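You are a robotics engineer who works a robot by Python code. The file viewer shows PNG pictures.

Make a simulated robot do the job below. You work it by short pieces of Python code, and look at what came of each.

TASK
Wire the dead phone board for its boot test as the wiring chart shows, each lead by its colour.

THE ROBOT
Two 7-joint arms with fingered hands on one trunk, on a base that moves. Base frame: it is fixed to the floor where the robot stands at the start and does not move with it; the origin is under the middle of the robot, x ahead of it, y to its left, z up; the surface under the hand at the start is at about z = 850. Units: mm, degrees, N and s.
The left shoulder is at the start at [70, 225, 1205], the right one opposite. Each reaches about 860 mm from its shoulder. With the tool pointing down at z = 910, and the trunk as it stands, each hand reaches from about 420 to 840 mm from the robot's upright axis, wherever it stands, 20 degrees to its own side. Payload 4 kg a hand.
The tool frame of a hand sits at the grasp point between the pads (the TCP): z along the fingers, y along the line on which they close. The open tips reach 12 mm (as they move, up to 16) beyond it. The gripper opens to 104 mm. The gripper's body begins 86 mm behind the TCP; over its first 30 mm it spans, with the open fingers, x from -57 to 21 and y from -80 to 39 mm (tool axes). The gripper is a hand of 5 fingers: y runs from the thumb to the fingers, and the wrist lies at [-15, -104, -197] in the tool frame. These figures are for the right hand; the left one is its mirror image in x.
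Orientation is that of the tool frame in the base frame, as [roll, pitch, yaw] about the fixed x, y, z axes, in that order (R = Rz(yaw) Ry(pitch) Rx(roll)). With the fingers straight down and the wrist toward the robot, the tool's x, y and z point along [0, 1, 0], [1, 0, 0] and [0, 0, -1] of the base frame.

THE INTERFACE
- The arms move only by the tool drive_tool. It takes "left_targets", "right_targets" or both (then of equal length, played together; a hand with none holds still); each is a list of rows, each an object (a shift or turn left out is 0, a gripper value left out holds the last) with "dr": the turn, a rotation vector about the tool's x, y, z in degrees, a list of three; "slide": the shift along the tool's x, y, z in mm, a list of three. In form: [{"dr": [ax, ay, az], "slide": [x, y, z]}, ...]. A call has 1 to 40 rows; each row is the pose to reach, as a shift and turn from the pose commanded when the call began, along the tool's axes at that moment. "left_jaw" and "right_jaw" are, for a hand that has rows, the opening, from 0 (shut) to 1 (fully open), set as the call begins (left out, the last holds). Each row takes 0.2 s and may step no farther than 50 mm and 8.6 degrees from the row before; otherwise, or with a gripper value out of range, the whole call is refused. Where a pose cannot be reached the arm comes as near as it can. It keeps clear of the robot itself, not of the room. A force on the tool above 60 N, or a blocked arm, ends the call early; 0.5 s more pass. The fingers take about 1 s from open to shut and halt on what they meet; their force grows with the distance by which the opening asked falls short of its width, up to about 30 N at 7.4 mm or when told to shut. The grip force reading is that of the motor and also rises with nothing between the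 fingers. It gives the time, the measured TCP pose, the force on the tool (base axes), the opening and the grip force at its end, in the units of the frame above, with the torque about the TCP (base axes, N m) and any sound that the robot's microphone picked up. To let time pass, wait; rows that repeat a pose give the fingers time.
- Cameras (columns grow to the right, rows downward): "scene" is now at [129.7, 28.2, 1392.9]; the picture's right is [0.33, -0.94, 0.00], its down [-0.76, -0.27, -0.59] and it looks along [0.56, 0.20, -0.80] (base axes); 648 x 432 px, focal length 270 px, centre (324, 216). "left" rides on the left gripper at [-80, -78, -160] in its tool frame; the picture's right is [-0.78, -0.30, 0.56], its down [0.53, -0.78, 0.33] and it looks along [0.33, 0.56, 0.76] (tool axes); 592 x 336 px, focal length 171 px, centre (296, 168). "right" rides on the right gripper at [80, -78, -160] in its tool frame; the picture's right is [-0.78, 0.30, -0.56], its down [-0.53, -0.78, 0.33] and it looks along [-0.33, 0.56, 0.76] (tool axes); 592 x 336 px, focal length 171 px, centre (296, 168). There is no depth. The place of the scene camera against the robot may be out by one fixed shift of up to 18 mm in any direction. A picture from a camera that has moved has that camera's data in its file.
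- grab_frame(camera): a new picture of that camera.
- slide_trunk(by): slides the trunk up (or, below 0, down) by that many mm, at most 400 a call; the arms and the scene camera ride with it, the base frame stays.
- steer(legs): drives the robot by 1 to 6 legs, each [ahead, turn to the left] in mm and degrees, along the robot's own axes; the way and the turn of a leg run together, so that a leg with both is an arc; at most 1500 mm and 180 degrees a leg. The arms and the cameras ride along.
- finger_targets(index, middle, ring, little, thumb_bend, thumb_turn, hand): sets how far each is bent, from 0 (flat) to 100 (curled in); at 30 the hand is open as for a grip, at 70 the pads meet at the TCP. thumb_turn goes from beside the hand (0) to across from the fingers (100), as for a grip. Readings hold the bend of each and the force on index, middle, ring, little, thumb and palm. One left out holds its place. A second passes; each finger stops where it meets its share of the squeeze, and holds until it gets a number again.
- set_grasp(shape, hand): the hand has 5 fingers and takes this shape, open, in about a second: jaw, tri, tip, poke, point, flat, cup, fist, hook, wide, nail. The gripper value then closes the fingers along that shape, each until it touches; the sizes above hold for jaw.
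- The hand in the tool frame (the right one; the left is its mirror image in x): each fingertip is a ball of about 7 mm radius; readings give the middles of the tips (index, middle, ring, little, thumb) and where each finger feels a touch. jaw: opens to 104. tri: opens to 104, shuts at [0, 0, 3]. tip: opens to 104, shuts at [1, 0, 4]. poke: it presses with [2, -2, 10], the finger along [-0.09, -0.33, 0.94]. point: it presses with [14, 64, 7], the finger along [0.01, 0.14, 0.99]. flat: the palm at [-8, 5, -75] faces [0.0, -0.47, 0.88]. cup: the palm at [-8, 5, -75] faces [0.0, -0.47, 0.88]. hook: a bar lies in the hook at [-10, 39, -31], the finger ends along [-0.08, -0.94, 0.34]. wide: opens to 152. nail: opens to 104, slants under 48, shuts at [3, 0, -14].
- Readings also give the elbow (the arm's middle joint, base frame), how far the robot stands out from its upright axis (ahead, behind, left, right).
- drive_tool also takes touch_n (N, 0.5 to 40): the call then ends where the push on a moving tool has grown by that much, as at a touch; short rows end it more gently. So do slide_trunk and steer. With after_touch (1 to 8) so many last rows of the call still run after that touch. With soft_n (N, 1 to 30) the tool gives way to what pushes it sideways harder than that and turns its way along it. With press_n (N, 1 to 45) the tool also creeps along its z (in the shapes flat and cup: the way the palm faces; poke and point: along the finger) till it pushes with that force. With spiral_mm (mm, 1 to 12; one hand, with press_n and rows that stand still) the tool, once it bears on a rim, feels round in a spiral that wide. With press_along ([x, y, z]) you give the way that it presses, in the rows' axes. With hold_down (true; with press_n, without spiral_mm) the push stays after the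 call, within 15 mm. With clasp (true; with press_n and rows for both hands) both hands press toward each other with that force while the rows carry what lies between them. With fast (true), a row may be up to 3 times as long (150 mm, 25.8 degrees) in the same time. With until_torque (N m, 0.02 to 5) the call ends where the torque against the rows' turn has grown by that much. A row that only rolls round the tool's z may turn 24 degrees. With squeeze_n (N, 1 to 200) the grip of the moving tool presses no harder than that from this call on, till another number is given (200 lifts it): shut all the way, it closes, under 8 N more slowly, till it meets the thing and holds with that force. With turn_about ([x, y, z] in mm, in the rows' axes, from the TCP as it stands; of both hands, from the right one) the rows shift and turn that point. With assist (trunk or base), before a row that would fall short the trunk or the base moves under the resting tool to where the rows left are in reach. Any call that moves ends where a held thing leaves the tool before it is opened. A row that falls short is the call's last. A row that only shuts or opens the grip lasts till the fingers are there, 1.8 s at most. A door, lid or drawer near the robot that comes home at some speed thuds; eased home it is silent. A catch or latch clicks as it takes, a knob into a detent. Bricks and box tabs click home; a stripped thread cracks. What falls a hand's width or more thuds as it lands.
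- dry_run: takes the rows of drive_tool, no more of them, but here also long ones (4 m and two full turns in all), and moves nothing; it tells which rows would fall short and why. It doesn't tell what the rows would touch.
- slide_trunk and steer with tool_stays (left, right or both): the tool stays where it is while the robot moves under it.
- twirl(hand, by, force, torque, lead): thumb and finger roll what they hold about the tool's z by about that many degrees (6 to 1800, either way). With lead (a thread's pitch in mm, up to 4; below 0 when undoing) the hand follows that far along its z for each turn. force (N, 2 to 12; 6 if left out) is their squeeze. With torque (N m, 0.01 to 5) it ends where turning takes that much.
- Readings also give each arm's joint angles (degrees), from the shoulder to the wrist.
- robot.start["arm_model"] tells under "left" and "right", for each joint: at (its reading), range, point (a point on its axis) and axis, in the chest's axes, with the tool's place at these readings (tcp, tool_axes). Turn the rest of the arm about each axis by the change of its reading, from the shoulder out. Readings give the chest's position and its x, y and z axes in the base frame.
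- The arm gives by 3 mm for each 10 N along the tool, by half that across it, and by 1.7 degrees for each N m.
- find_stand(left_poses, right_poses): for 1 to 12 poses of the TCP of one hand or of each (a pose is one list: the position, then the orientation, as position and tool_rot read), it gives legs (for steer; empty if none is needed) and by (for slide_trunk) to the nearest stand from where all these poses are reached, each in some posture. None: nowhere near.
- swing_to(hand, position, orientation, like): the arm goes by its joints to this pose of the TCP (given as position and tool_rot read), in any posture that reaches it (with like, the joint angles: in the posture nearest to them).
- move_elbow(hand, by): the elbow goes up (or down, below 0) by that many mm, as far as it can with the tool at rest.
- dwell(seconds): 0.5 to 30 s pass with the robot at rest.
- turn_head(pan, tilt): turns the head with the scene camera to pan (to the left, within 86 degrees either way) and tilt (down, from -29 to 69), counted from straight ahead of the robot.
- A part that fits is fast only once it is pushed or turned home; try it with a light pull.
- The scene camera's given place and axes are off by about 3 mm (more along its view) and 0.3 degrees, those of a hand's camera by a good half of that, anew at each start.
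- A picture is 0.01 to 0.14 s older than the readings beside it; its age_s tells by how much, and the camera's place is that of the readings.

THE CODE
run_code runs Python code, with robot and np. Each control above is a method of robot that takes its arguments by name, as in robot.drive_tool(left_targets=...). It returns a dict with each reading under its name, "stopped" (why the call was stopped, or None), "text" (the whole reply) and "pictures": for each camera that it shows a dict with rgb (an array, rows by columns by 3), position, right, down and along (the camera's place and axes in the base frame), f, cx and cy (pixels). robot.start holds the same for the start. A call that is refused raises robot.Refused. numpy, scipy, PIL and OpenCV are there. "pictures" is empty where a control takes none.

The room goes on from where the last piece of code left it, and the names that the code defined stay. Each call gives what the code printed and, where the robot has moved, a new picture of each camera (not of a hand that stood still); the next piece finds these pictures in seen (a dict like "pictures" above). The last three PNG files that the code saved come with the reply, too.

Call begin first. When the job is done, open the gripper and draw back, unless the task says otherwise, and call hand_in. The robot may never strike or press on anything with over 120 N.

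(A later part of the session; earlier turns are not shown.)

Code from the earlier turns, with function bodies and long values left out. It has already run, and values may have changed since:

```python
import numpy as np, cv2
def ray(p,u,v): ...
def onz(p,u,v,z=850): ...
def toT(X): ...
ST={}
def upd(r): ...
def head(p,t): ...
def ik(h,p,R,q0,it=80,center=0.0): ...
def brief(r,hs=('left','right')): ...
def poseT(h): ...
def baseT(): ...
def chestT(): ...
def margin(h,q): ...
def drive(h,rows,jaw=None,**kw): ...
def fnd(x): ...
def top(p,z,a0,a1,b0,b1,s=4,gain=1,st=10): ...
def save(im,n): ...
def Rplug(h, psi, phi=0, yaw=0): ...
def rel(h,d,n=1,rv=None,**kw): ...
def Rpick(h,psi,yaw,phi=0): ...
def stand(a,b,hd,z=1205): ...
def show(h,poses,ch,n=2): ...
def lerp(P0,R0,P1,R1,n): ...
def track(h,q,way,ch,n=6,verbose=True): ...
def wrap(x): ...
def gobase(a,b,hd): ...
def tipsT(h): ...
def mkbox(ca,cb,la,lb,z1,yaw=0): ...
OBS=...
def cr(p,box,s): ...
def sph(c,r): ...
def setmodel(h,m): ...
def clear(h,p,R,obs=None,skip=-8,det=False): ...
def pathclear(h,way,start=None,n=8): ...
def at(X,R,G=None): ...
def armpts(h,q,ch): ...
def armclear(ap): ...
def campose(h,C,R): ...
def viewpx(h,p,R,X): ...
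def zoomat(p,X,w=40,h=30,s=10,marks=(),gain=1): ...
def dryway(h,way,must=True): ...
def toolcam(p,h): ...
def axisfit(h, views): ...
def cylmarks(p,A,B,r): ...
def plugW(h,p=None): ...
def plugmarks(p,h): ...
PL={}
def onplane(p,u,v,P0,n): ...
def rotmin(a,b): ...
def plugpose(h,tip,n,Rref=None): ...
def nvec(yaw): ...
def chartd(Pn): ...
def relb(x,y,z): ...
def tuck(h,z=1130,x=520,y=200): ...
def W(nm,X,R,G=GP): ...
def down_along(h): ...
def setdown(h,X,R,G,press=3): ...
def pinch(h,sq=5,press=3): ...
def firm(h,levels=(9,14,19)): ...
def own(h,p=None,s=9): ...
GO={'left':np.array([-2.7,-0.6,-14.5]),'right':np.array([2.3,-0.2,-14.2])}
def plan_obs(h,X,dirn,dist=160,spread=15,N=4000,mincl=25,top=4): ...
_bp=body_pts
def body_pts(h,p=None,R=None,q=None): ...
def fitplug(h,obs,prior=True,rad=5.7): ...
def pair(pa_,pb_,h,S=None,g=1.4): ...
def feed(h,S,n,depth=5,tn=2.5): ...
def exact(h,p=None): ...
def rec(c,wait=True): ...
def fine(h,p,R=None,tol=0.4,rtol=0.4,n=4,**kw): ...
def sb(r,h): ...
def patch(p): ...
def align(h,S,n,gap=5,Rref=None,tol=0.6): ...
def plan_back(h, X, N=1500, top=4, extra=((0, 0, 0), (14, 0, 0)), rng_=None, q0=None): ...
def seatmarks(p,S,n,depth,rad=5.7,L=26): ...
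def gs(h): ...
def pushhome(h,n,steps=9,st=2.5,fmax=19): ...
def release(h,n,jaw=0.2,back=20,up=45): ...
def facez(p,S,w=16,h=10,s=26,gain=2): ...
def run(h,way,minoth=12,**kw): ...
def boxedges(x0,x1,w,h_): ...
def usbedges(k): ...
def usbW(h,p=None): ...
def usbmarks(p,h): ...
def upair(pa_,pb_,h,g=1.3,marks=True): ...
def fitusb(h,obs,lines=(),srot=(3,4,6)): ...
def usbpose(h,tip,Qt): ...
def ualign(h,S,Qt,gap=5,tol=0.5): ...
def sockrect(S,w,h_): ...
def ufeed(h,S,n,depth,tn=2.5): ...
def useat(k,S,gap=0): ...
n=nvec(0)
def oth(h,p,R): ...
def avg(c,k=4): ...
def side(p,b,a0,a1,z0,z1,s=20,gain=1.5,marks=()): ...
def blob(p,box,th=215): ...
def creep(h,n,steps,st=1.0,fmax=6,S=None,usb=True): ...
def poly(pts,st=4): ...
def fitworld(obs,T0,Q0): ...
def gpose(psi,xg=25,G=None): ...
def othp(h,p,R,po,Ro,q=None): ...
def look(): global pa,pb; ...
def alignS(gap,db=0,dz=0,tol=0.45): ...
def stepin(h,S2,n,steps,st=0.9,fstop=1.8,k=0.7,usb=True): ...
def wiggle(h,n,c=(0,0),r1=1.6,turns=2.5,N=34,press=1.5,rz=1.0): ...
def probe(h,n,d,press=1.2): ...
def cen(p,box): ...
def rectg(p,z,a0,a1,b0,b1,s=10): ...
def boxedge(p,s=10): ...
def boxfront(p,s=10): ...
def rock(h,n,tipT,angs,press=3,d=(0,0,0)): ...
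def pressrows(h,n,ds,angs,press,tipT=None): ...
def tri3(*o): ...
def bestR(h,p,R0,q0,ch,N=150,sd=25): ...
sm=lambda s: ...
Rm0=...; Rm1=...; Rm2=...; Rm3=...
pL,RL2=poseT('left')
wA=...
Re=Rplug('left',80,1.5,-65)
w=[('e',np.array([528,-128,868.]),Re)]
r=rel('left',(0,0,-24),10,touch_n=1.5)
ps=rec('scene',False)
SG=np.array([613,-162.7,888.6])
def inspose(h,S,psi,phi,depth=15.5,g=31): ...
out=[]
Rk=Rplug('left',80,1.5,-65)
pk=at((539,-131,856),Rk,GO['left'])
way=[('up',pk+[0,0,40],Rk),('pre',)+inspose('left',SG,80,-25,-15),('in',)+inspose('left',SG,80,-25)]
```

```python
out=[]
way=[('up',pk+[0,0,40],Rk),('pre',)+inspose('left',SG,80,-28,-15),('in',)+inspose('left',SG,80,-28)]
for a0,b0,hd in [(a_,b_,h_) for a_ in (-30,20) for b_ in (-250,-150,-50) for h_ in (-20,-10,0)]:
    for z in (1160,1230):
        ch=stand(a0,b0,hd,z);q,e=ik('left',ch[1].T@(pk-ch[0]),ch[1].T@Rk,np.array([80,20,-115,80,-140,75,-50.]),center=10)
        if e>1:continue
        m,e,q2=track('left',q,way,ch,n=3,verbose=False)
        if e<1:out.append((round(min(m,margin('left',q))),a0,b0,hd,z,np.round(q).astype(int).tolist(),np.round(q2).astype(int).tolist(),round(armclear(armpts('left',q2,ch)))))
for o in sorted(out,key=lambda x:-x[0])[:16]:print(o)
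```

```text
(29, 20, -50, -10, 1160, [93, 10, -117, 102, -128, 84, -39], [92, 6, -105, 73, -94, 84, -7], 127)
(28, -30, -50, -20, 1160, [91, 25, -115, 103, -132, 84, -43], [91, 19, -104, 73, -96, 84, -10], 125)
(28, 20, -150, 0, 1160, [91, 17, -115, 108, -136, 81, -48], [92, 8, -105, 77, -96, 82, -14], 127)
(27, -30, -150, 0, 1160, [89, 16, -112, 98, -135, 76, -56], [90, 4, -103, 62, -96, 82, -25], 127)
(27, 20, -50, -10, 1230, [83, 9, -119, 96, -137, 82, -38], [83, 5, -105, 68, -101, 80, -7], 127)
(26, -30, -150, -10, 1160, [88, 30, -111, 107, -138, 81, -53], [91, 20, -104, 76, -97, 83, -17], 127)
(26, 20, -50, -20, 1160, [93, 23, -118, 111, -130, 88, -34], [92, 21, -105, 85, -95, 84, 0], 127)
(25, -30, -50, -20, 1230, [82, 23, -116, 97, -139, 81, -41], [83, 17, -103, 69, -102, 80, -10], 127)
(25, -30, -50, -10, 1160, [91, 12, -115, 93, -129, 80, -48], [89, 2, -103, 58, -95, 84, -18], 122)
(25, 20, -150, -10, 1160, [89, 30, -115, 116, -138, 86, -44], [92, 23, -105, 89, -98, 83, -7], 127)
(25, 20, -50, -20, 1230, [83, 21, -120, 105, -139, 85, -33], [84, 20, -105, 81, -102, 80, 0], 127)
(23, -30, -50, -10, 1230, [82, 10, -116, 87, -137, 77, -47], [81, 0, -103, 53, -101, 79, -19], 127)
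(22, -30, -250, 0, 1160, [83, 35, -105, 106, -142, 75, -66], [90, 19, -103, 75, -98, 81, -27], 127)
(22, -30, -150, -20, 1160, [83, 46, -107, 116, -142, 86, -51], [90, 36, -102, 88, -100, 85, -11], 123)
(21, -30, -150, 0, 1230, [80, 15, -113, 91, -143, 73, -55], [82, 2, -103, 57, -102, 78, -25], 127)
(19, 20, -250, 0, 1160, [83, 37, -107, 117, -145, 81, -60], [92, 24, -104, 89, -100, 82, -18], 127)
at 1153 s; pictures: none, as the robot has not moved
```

```python
pr=rec('right',False);print(onz(pr,273,133,0),ray(pr,332,2))
o,d=ray(pr,332,2);f=onz(pr,273,133,0);s=np.linalg.norm((f-o)[:2])/np.linalg.norm(d[:2]);print(o+d*s)
pL,RL=exact('left');Rt=Rplug('left',70,-10,-75)
w=[('up',np.array([560,-40,1130.]),Rt)];print(track('left',np.array(ST['left_joint angles']),w,chestT())[:2]);run('left',w,step=30,mincl=10)
head(-70,30);ps=rec('scene');brief(ST)
```

```text
[ -381.3 -1253.5     0. ] (array([ 422.4, -413.5, 1236.4]), array([-0.7, -0.7, -0.2]))
[ -352.9 -1279.7  1020.8]
   up [ 100   28 -106  110 -119   79  -43] m 25 e 0.0 elb [ 535.  316. 1396.]
(np.float64(24.92802466511462), np.float64(0.00018692863415001844))
goto left stop None err [-0.7 -3.   2.7] 0.4
t=1157 stop=None
 left p=[ 559.3  -43.2 1131.7] rpy=[-169.5   19.8  108.5] F=[-0.   0.2  0.4] gap=24.7 ff=[0.1, 0.0, 0.0, 0.0, 0.0, 0.0] q=[  84   28  -87  110 -128   92  -51]
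 right p=[ 329.7 -437.8 1067.2] rpy=[177.8 -10.1 -44.8] F=[-0.7 -0.8 -0.1] gap=23.4 ff=[0.0, 0.1, 0.0, 0.1, 0.0, 0.1] q=[ 106   49 -130   99 -107   94  -17]
at 1157 s; pictures: scene, left
```

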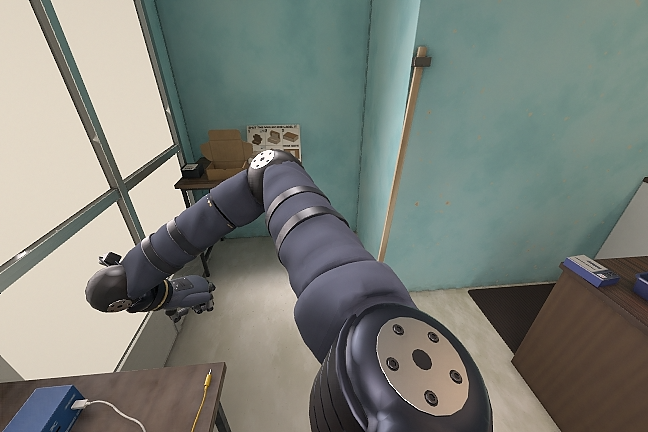

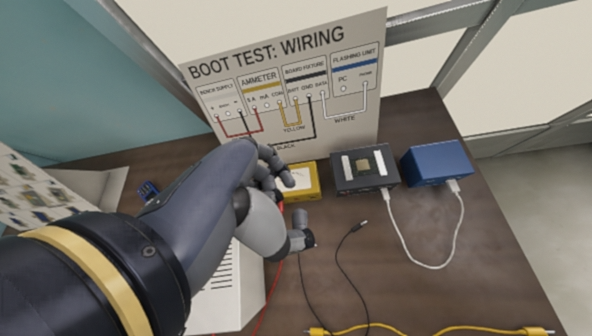

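```python
gobase(5,-130,-5);head(0,48)
pL,RL=exact('left');pR,RR=exact('right');print(pL,pR)
dz=1205-chestT()[0][2];print(dz)
# keep both hands high while the trunk sinks
rel('left',(0,0,60),3);rel('right',(0,0,80),3)
r=upd(robot.slide_trunk(by=float(dz)));brief(r);print(chestT()[0])
```

```text
base [   4.2 -126.5   -4.7]
[ 548.7 -126.9 1130.7] [ 475.8 -576.7 1066.4]
-146.4000000000001
t=1174 stop=None
 left p=[ 550.1 -125.2 1045.6] rpy=[-169.5   19.9  129.4] F=[-1.4 -0.4  0.7] gap=24.7 ff=[0.1, 0.0, 0.0, 0.0, 0.1, 0.0] q=[  89   28  -83  109 -121   96  -54]
 right p=[ 477.1 -575.   999.5] rpy=[177.9 -10.2 -23.9] F=[-0.6 -0.9  0.2] gap=23.4 ff=[0.0, 0.0, 0.0, 0.1, 0.1, 0.0] q=[ 115   52 -127  102 -103  102  -22]
[   3.  -126.4 1206.9]
at 1174 s; pictures: scene, right, left
```

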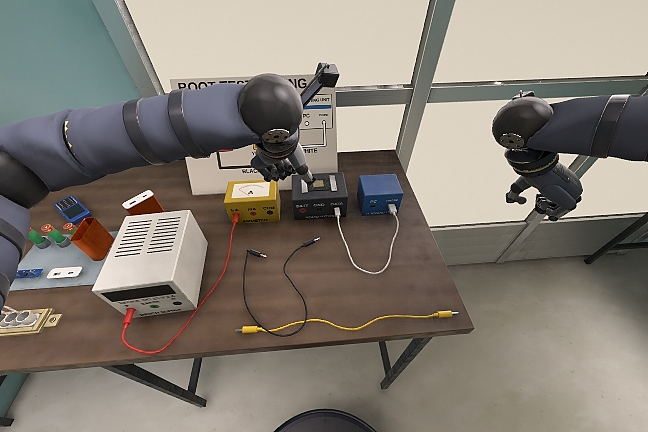

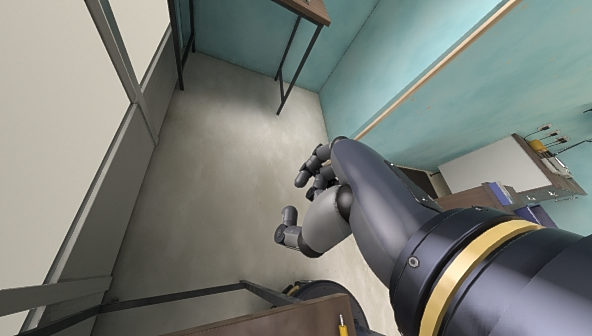

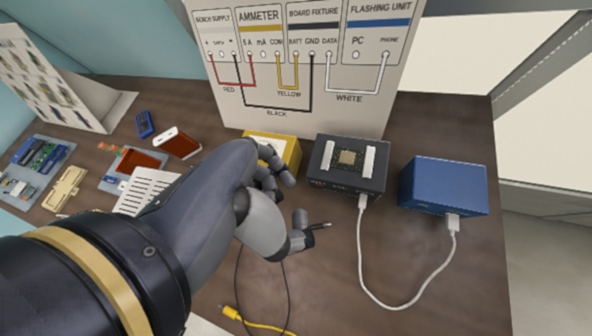

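```python
Rk=Rplug('left',82,1.5,-65);pk=at((539,-131,856),Rk,GO['left'])
w=[('h',pk+[-12,25,55],Rk)];print(track('left',np.array(ST['left_joint angles']),w,chestT())[:2]);run('left',w,step=25,mincl=10,jaw=0.22)
pl=avg('left',2);save(top(pl,856,505,580,-90,-185,s=10,gain=2.2,st=5),'a.png');brief(ST,('left',))
```

```text
h [  93   22 -116  110 -133   83  -48] m 28 e 0.0 elb [ 412.  170. 1214.]
(np.float64(28.08891112067684), np.float64(0.0002482201206234495))
t=1177 stop=None
 left p=[ 526.1 -103.4  896. ] rpy=[178.7   7.8 114.8] F=[-0.3  0.5 -0.2] gap=23.8 ff=[0.0, 0.0, 0.0, 0.0, 0.1, 0.0] q=[  80   26 -101  111 -141   92  -57]
at 1177 s; pictures: scene, left, a.png
```

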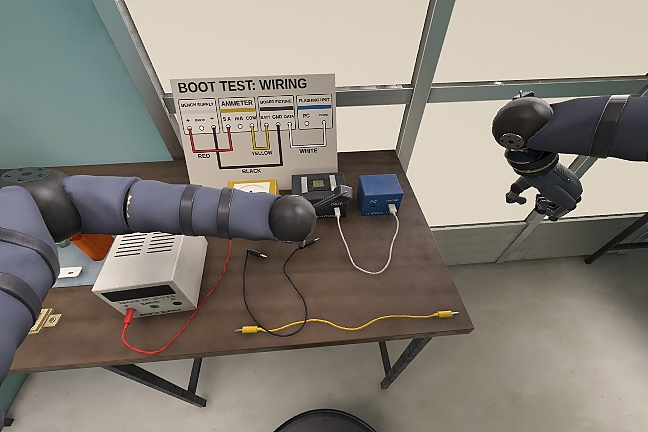

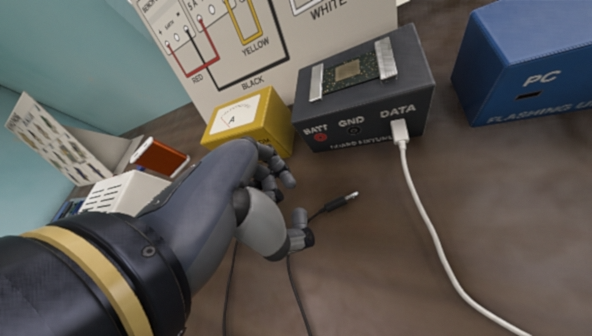

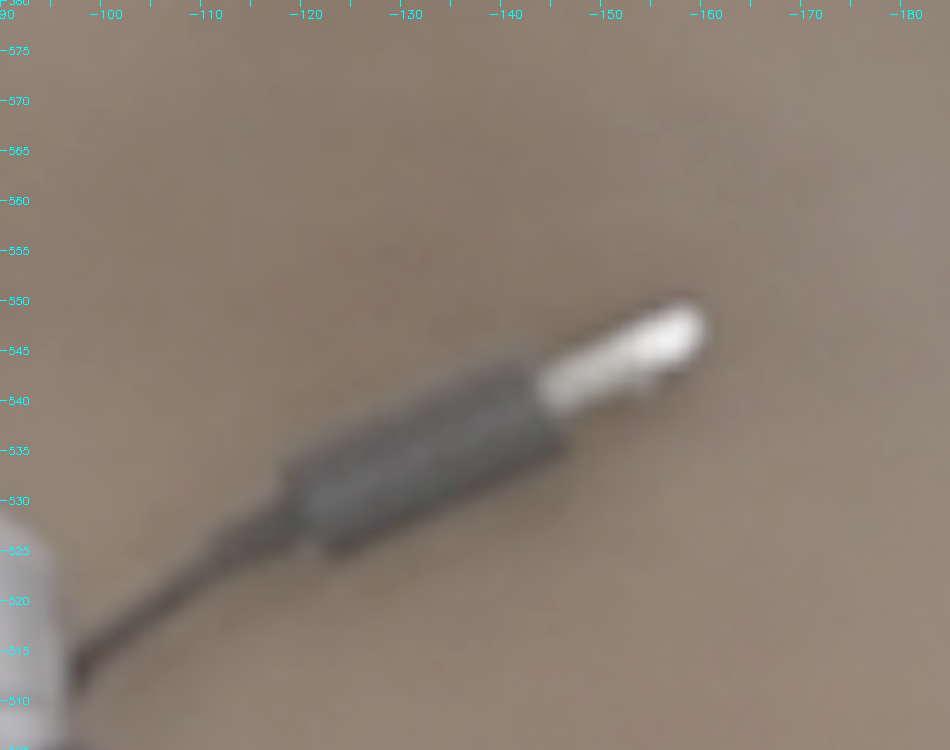

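```python
_body_pts=body_pts;VIRT={}
def body_pts(h,p=None,R=None,q=None):
    if h in VIRT:
        ch=chestT();q=np.array(ST[h+'_joint angles']);A=[];B=[]
        for p_,R_ in VIRT[h]:
            q,e=ik(h,ch[1].T@(p_-ch[0]),ch[1].T@R_,q,center=3);a_,b_=_bp(h,p_,R_,q);A.append(a_[::2]);B.append(b_)
        return np.vstack(A),np.vstack(B)
    return _body_pts(h,p,R,q)
Rk=Rplug('left',82,1.5,-64.5);XK=(533.5,-130.4);pk=at(XK+(856,),Rk,GO['left'])
VIRT={'left':[(pk,Rk),(pk+[0,0,40],Rplug('left',82,-14,-32)),inspose('left',SG,82,-28,-20),inspose('left',SG,82,-28)]}
RES=[]
for dirn,dist in (([-0.45,-0.87,0.2],190),([-0.6,-0.75,0.25],190)):
    RES+=plan_obs('right',SG-[8,0,0],dirn,dist=dist,spread=9,mincl=18,N=6000,top=4)
```

```text
[ 473. -153.  941.] [-80.  40. -13.] cl 39 18 103 D 199 [-41. -89.  20.] [ 56.  43. -80.  97. -45.  45. -41.] [ 248. -586. 1068.] [133. 174.]
[ 471. -166.  905.] [-112.   49.  -34.] cl 31 24 106 D 207 [-37. -90.  21.] [ 64.  39. -85.  93. -55.  58. -14.] [ 279. -570. 1092.] [148. 264.]
[ 468. -155.  901.] [-93.  42. -21.] cl 19 21 96 D 200 [-43. -90.  11.] [ 57.  42. -83.  96. -54.  47. -29.] [ 256. -579. 1069.] [133. 236.]
[ 475. -153.  927.] [-72.  16. -10.] cl 19 20 67 D 199 [-40. -90.  19.] [ 47.  44. -75.  98. -48.  36. -67.] [ 223. -585. 1038.] [169. 129.]
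341 [0, 0, 0, 0]
[ 465. -147.  907.] [-109.   47.  -47.] cl 32 19 128 D 227 [-59. -78.  20.] [ 62.  43. -88. 107. -70.  37.   7.] [ 261. -587. 1090.] [150. 256.]
[ 679. -235.  984.] [111.  40. 123.] cl 24 50 53 D 167 [-62. -75.  22.] [ 42.  32. -56.  82.  17.  17.  -6.] [ 240. -535. 1000.] [144. 123.]
[ 680. -235.  973.] [131.  58. 134.] cl 27 38 88 D 175 [-60. -76.  25.] [ 50.  36. -65.  89. -17.  -1.  17.] [ 257. -553. 1034.] [202.  87.]
[ 662. -184.  989.] [108.  38. 141.] cl 19 25 25 D 162 [-56. -80.  22.] [ 54.  30. -71.  69.  11.  40.  11.] [ 285. -523. 1039.] [157. 185.]
283 [0, 0, 0, 0]
at 1177 s; pictures: none, as the robot has not moved
```

```python
pO,RO=RES[0];pO=pO+[-12,-14,0]
pR,RR=exact('right')
w=[('a',pO+[-20,-130,40],RO),('o',pO,RO)]
print(track('right',np.array(ST['right_joint angles']),w,chestT())[:2],oth('right',pO,RO),[othp('right',pO,RO,*v) for v in VIRT['left']+[(pk+[0,0,30],Rk)]],clear('right',pO,RO,skip=99,det=True))
```

```text
a [ 50  64 -68 102 -37  62 -48] m 12 e 0.0 elb [ 158. -654. 1108.]
   o [ 44  44 -65 100 -56  52 -34] m 42 e 0.0 elb [ 216. -587. 1034.]
(np.float64(12.35645851334884), np.float64(7.30549897824352e-05)) 56 [28, 47, 37, 62, 37] {}
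at 1177 s; pictures: none, as the robot has not moved
```

```python
run('right',w,step=30,rstep=6,mincl=12)
run('left',[('h',pk+[0,0,30],Rk)],step=15,mincl=10)
setdown('left',XK,Rk,GO['left'],press=4)
pinch('left',sq=5,press=3)
GRP=exact('left')
PL['left']=(GRP[1].T@(np.array([547.3,-159.6,856.1])-GRP[0]),GRP[1].T@nvec(-64.5));print(PL['left'])
rel('left',(0,0,8),2,hold=1);gs('left')
rel('left',(0,0,30),3)
Rref=Rplug('left',82,-28,0);p,R=plugpose('left',SG-16*n,n,Rref)
run('left',[('pre',p,R)],step=12,rstep=6,mincl=2);gs('left')
pa=rec('right');pb=rec('left');save(pair(pa,pb,'left',SG,g=1.8),'a.png')
```

```text
goto right stop None err [1.6 2.6 2.6] 0.3
goto right stop None err [-0.4 -3.2  0.9] 0.2
down (array([ 551.3, -122.4,  858.4]), array([ 516.1, -138.4,  858.3])) [-1.   0.1  5.1]
  tips [-2.1, 19.3, -14.2] [-1.6, -19.3, -15.3] touch [[1.6, -21.0, -8.4]] ff [0.1, 0.1, 0.1, 0.0, 5.0, 0.0] gap 23.8
pinch None (array([ 542.1, -128.1,  857.4]), array([ 521.5, -136.8,  858.3])) [-0.  -0.6  4. ]
  tips [-3.8, 9.1, -14.6] [-3.0, -13.2, -16.2] touch [[-3.5, 4.7, -12.2], [-2.2, -8.1, -13.1]] ff [6.7, 0.1, 0.1, 0.0, 7.0, 0.1] gap 7.0
(array([-33.7,  -1.7,  -8.7]), array([-1. ,  0. ,  0.1]))
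  tips [-4.0, 8.9, -13.9] [-2.8, -13.0, -15.3] touch [[-3.9, 4.4, -14.0], [-3.2, -7.1, -13.3]] ff [5.1, 0.0, 0.0, 0.0, 4.8, 0.0] gap 6.2
  tips [-4.0, 8.9, -13.9] [-2.8, -13.0, -15.3] touch [[-4.0, 4.8, -13.2], [-3.0, -6.3, -14.1]] ff [5.0, 0.0, 0.1, 0.1, 4.9, 0.0] gap 6.2
zoom right origin (np.int64(102), np.int64(144)) scale 10
zoom left origin (np.int64(277), np.int64(176)) scale 15
at 1198 s; pictures: scene, right, left, a.png
```

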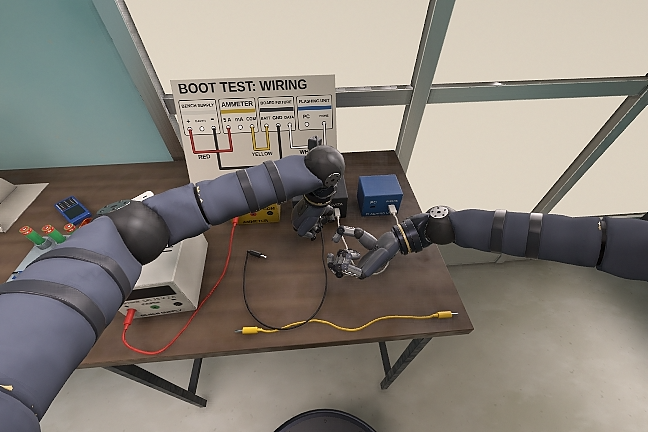

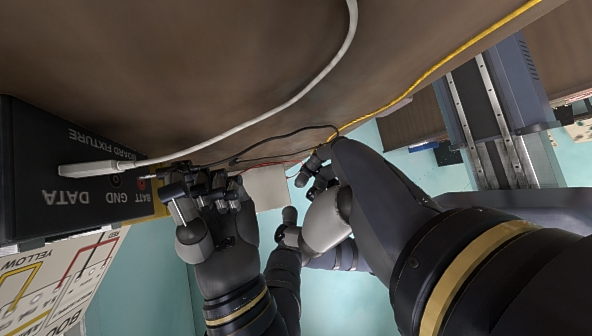

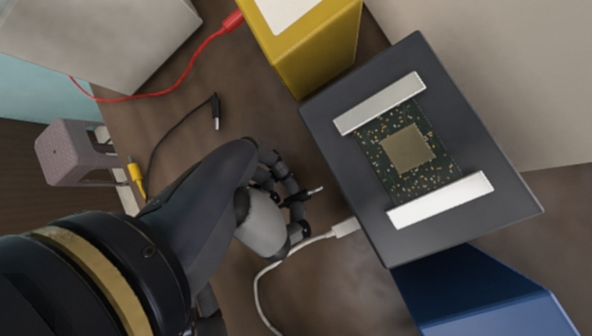

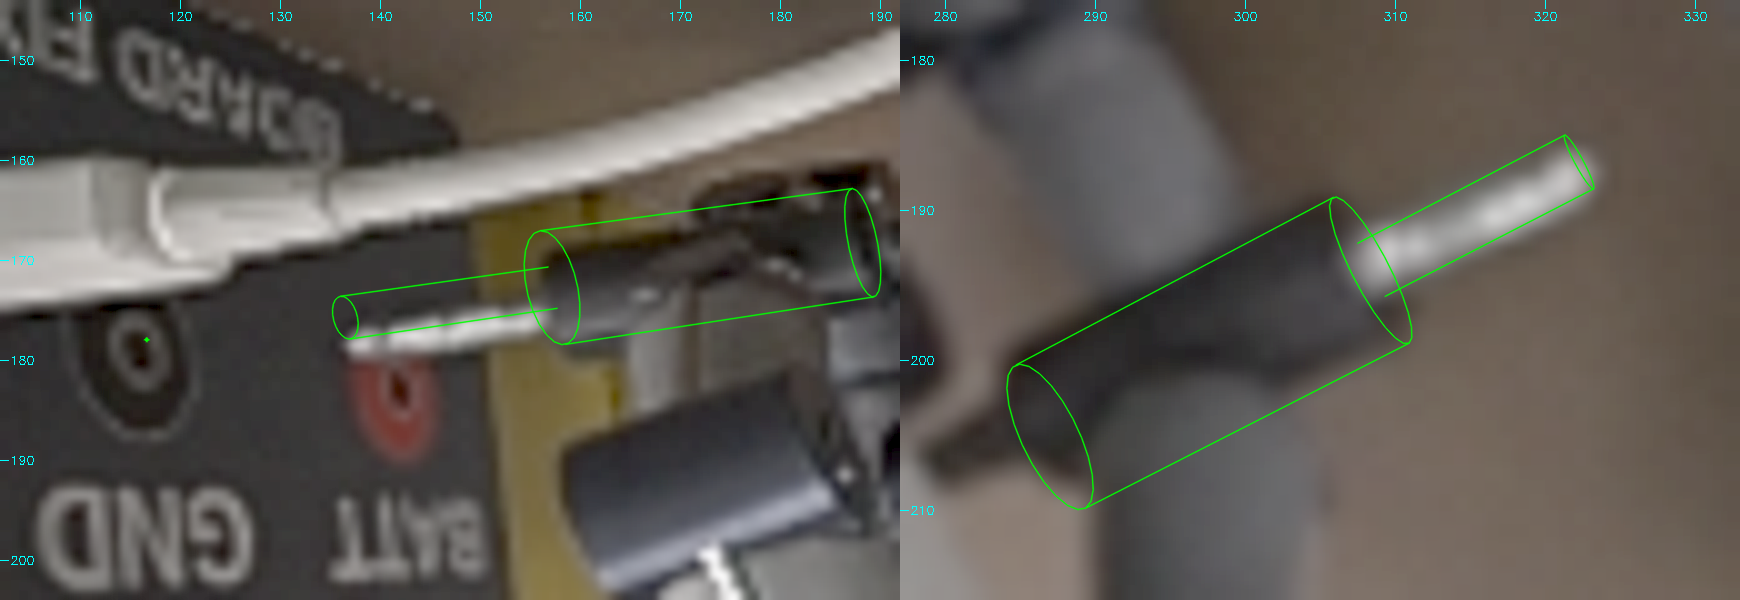

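```python
fitplug('left',[(pa,'tip',(136.5,177.3)),(pa,'root',(157.3,174.9)),(pb,'tip',(322.9,187.2)),(pb,'root',(308.2,194.0)),(pb,'axis',(279,207))])
Sx=onplane(pa,115.8,178.8,SG,[0,1,0]);print(Sx,onplane(pa,115.8,178.8,SG,[1,0,0]))
SG2=np.array([613,-162.7,Sx[2]])
align('left',SG2,n,gap=4,Rref=Rref,tol=0.7)
pa=rec('right');pb=rec('left');save(pair(pa,pb,'left',SG2,g=1.8),'a.png')
```

```text
tip [-34.1  -3.1  -9.9] dir [-98.8  -5.4  14.4] psi 81.7 side -3.1 grasp-to-root 15.0 res [ 0.3 -0.  -0.6 -0.9 -0.3  0.3  0.  -0.6  0.3  0.2  0.1 -0.1 -0.2  0.  -1.1 -0.1 -0.   0.3]
[ 613.6 -162.7  889.3] [ 613.  -163.9  889.5]
aligned [-5.1 -0.5  0.4] [100.   -0.1  -0.2] 2
zoom right origin (np.int64(90), np.int64(147)) scale 10
zoom left origin (np.int64(277), np.int64(175)) scale 15
at 1201 s; pictures: scene, left, a.png
```

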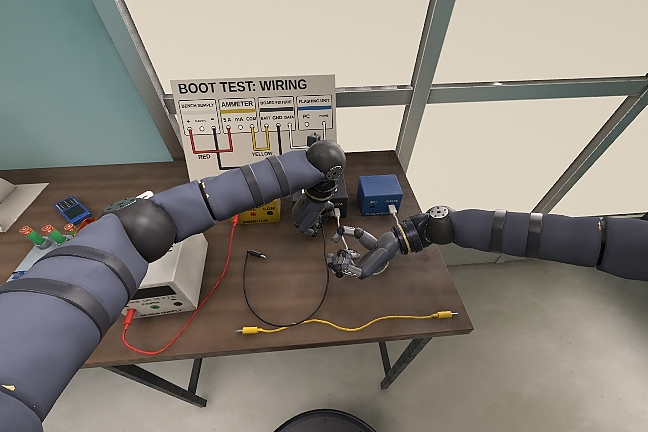

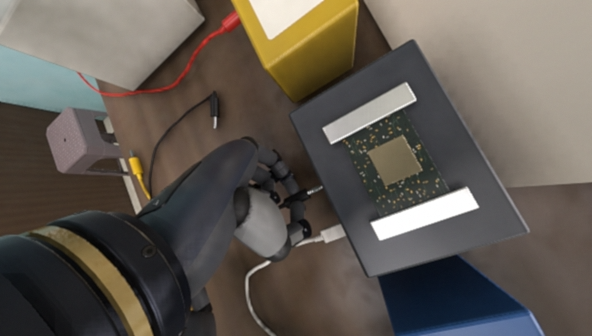

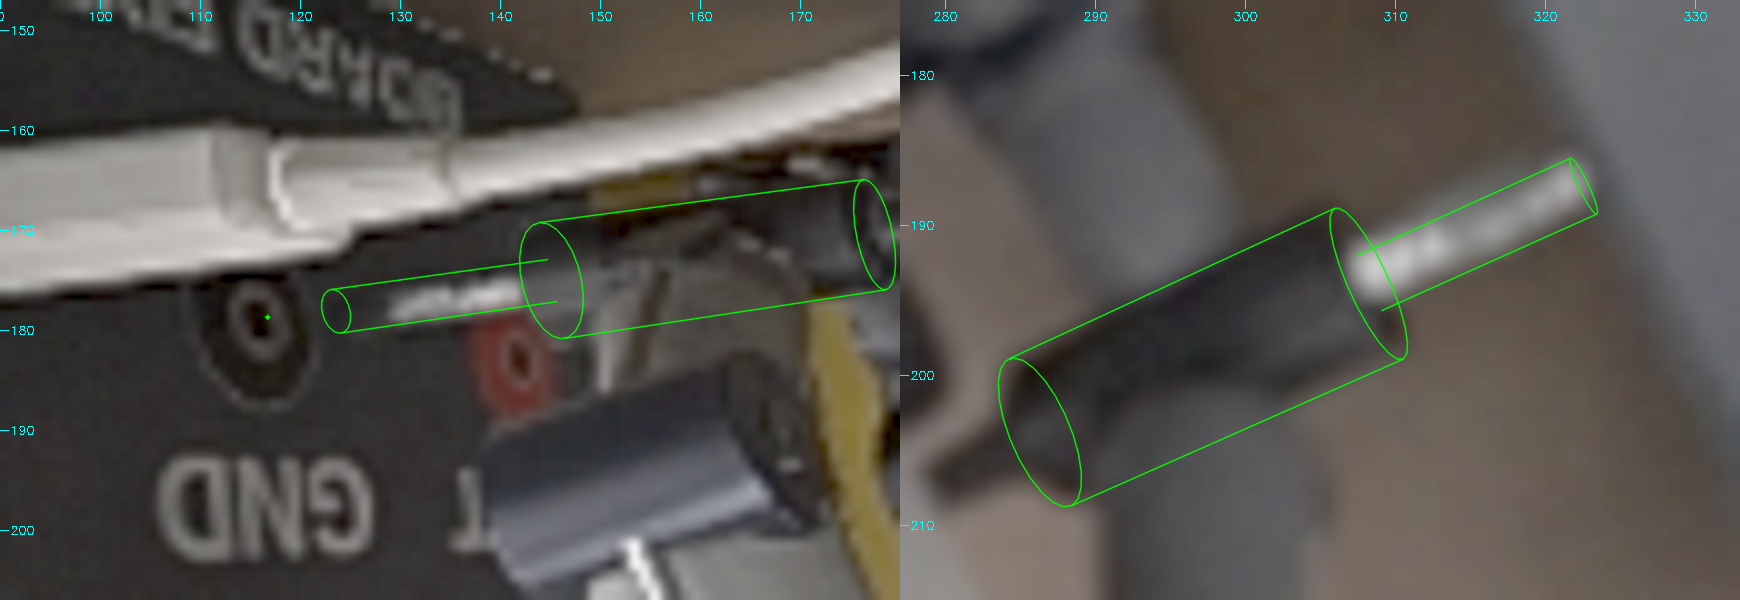

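```python
r=feed('left',SG2,n,depth=6,tn=2.5)
pa=rec('right');pb=rec('left');save(pair(pa,pb,'left',SG2,g=2.2),'a.png');gs('left');print(toT(ST['left_wrist_force']))
```

```text
t=1204 None 
  tip [ 618.2 -164.1  888.9] F [-0.8 -0.2  0.8] mean  ff [5.4, 0.0, 0.0, 0.0, 5.1, 0.0] []
  depth 5.2 [ 5.2 -1.4 -0.4]
zoom right origin (np.int64(74), np.int64(148)) scale 10
zoom left origin (np.int64(277), np.int64(175)) scale 15
  tips [-4.0, 8.9, -13.9] [-3.7, -13.1, -16.2] touch [[-3.4, 3.3, -13.2], [-3.9, -6.6, -13.9]] ff [5.4, 0.0, 0.0, 0.0, 5.1, 0.0] gap 6.4
[-0.6  0.6  0.6]
at 1205 s; pictures: scene, left, a.png
```

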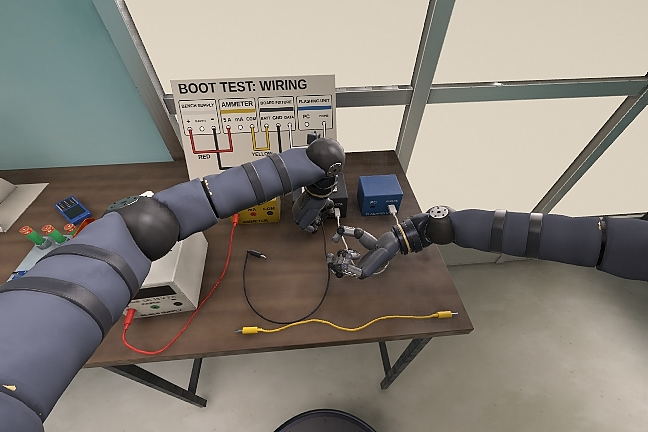

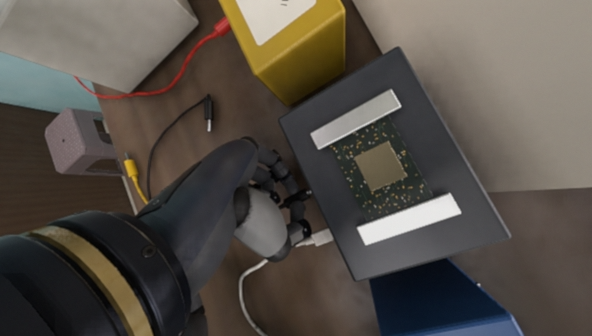

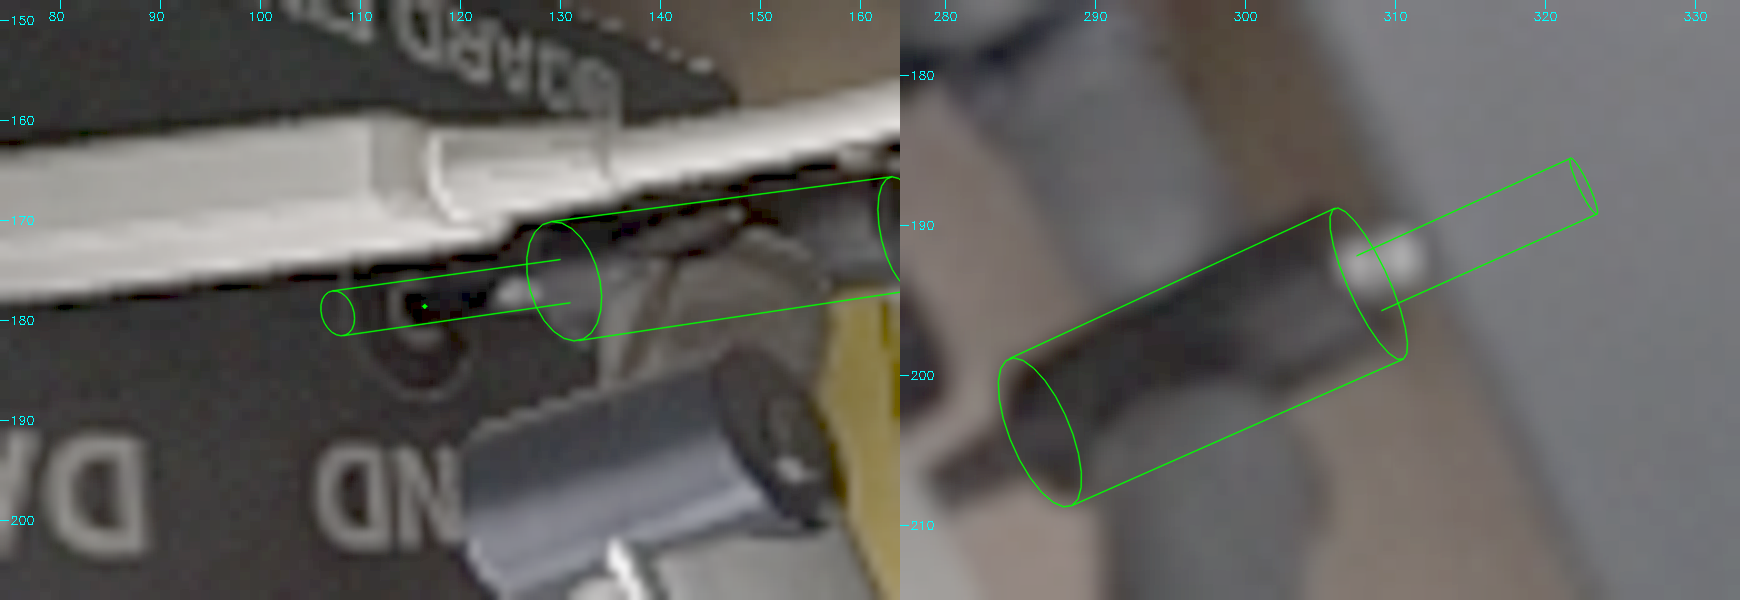

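```python
r=rel('left',(5,0.8,0.4),6,touch_n=3);sb(r,'left');print(plugW('left')[0]-SG2)
ok=firm('left',(9,14));print(toT(ST['left_wrist_force']))
pa=rec('right');pb=rec('left');save(pair(pa,pb,'left',SG2,g=2.2),'a.png');gs('left')
```

```text
t=1206 None 
  tip [ 624.3 -163.6  889.6] F [-3.9  2.  -0.2] mean  ff [5.5, 0.0, 0.0, 0.0, 4.7, 0.1] []
[11.3 -0.9  0.3]
sq 9 None 9.4
  tips [-3.6, 8.4, -12.3] [-2.6, -12.6, -14.8] touch [[-3.6, 3.9, -12.3], [-1.8, -7.0, -13.8]] ff [9.1, 0.1, 0.0, 0.1, 7.5, 0.1] gap 5.2
sq 14 None 13.5
  tips [-3.6, 8.4, -12.3] [-3.0, -12.5, -16.0] touch [[-3.9, 3.6, -13.3], [-3.2, -8.1, -14.3]] ff [12.5, 0.1, 0.0, 0.0, 10.7, 0.0] gap 4.5
[-3.6  0.9 -1.1]
zoom right origin (np.int64(68), np.int64(150)) scale 10
zoom left origin (np.int64(277), np.int64(175)) scale 15
  tips [-3.6, 8.4, -12.3] [-3.0, -12.5, -16.0] touch [[-3.9, 3.7, -12.8], [-2.8, -7.8, -14.5]] ff [12.5, 0.0, 0.0, 0.0, 10.7, 0.0] gap 4.5
at 1209 s; pictures: scene, left, a.png
```

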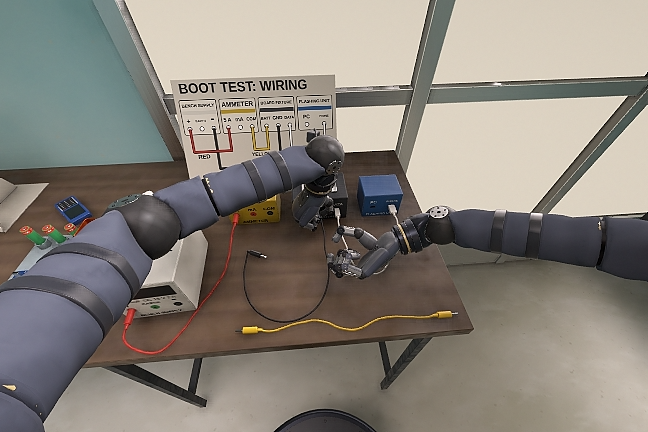

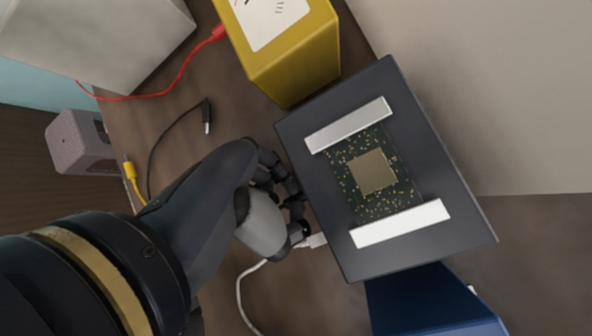

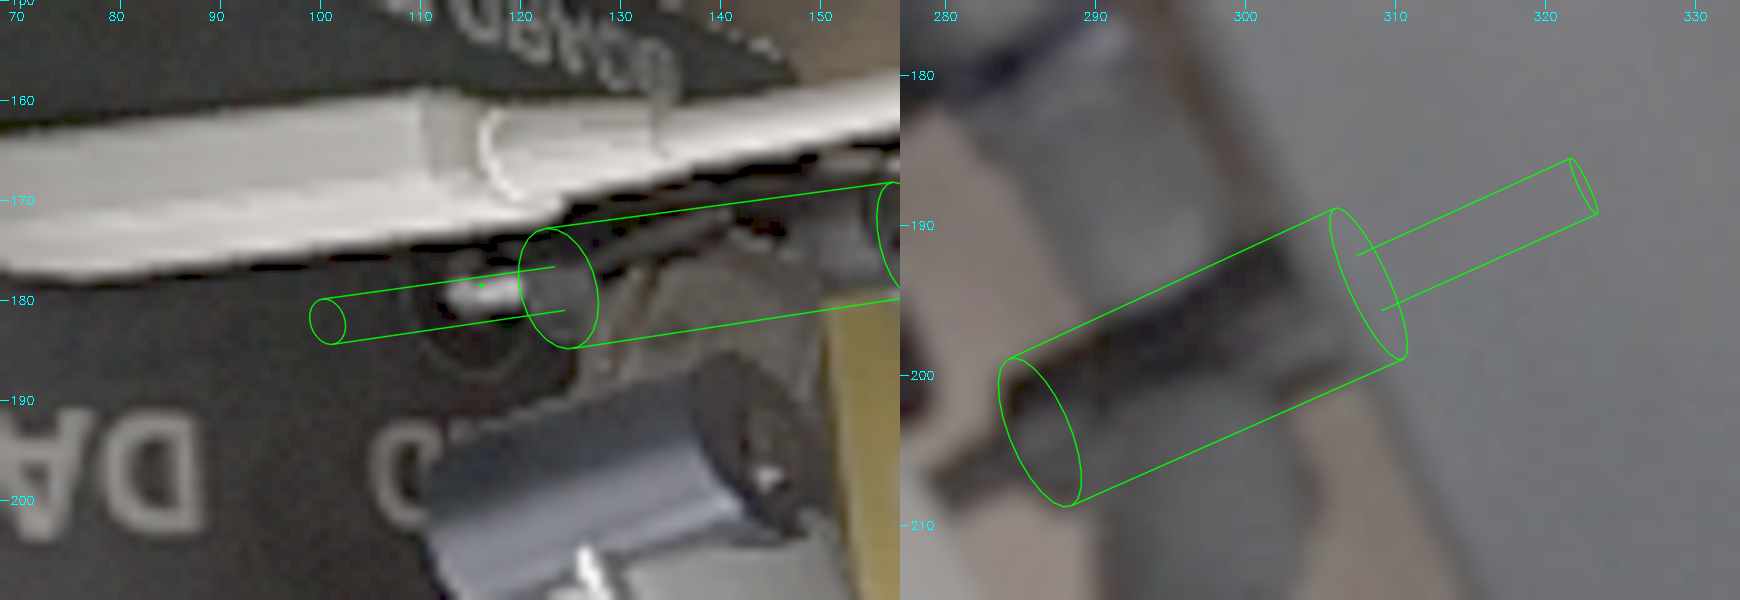

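```python
ok=firm('left',(20,))
if ok:pushhome('left',n,steps=6,st=2.5,fmax=15)
print(plugW('left')[0]-SG2)
pa=rec('right');pb=rec('left');save(pair(pa,pb,'left',SG2,g=2.2),'a.png');gs('left')
```

```text
sq 20 None 19.4
  tips [-3.6, 8.4, -12.3] [-2.6, -11.4, -15.8] touch [[-4.3, 3.9, -12.7], [-2.6, -6.8, -14.4]] ff [18.5, 0.0, 0.1, 0.1, 16.3, 0.0] gap 4.3
0 went 2.2 F [-5.8  2.2 -1.5] other F [ 0.6 -0.2 -0.6] gave -1.4 ff [19.3, 0.1, 0.1, 0.0, 15.8, 0.0]  
1 went 2.7 F [-7.   1.4 -0.9] other F [ 0.3 -1.   0.6] gave -1.6 ff [18.3, 0.0, 0.0, 0.1, 16.8, 0.1]  
2 went 4.1 F [-10.1   2.2  -0.4] other F [-0.4  0.5  0. ] gave -2.8 ff [18.9, 0.1, 0.0, 0.0, 15.9, 0.0]  
3 went 7.3 F [-8.1  2.3 -0.8] other F [-0.3 -0.8 -0.3] gave -2.5 ff [18.8, 0.0, 0.0, 0.0, 15.9, 0.0]  
4 went 9.1 F [-10.5   2.5  -1.2] other F [-0.5 -0.4  0.1] gave -2.8 ff [18.6, 0.0, 0.0, 0.1, 15.7, 0.0]  
5 went 9.1 F [-15.5   3.   -0.7] other F [ 0.1 -0.1 -0.5] gave -2.8 ff [18.9, 0.1, 0.0, 0.1, 16.2, 0.0]  
[19.1 -0.  -0.2]
zoom right origin (np.int64(50), np.int64(150)) scale 10
zoom left origin (np.int64(277), np.int64(175)) scale 15
  tips [-3.6, 8.4, -12.3] [-2.6, -12.2, -16.5] touch [[-3.8, 3.9, -12.8], [-3.3, -7.3, -14.2]] ff [18.9, 0.0, 0.0, 0.1, 16.0, 0.1] gap 4.4
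at 1218 s; pictures: scene, left, a.png
```

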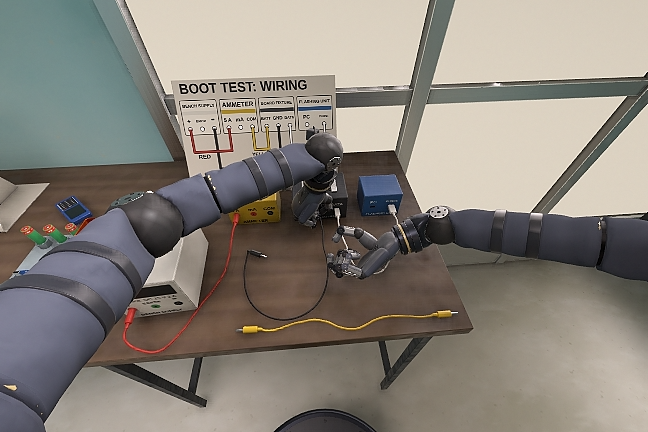

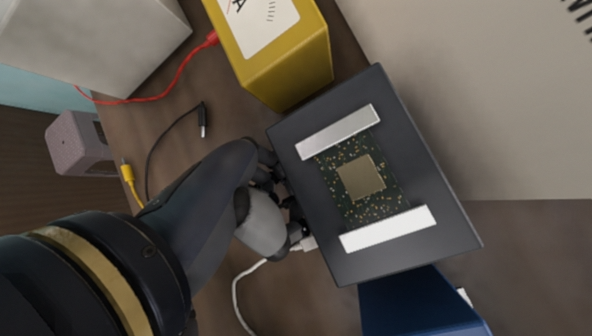

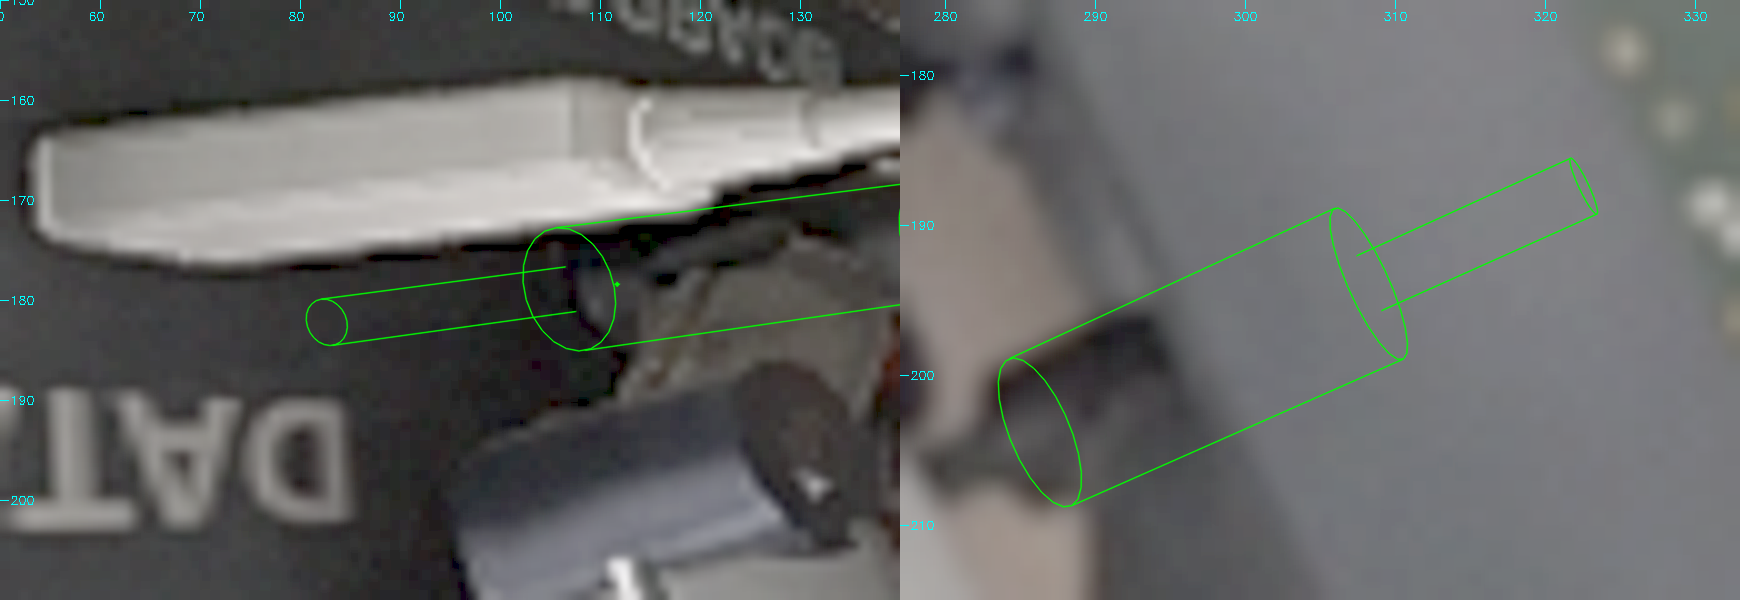

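```python
release('left',n,jaw=0.2,back=25,up=45)
pa=avg('right',2);pb=rec('left')
save(zoomat(pa,SG2-12*n,40,25,16,seatmarks(pa,SG2,n,15.5),2.4),'a.png');save(zoomat(pa,SG2-12*n,40,25,16,[],2.6),'b.png')
```

```text
released [ 566.  -146.5  915.7] [-0.2 -0.   0.2]
zoom right origin (np.int64(92), np.int64(153)) scale 16
zoom right origin (np.int64(92), np.int64(153)) scale 16
at 1228 s; pictures: scene, left, a.png, b.png
```

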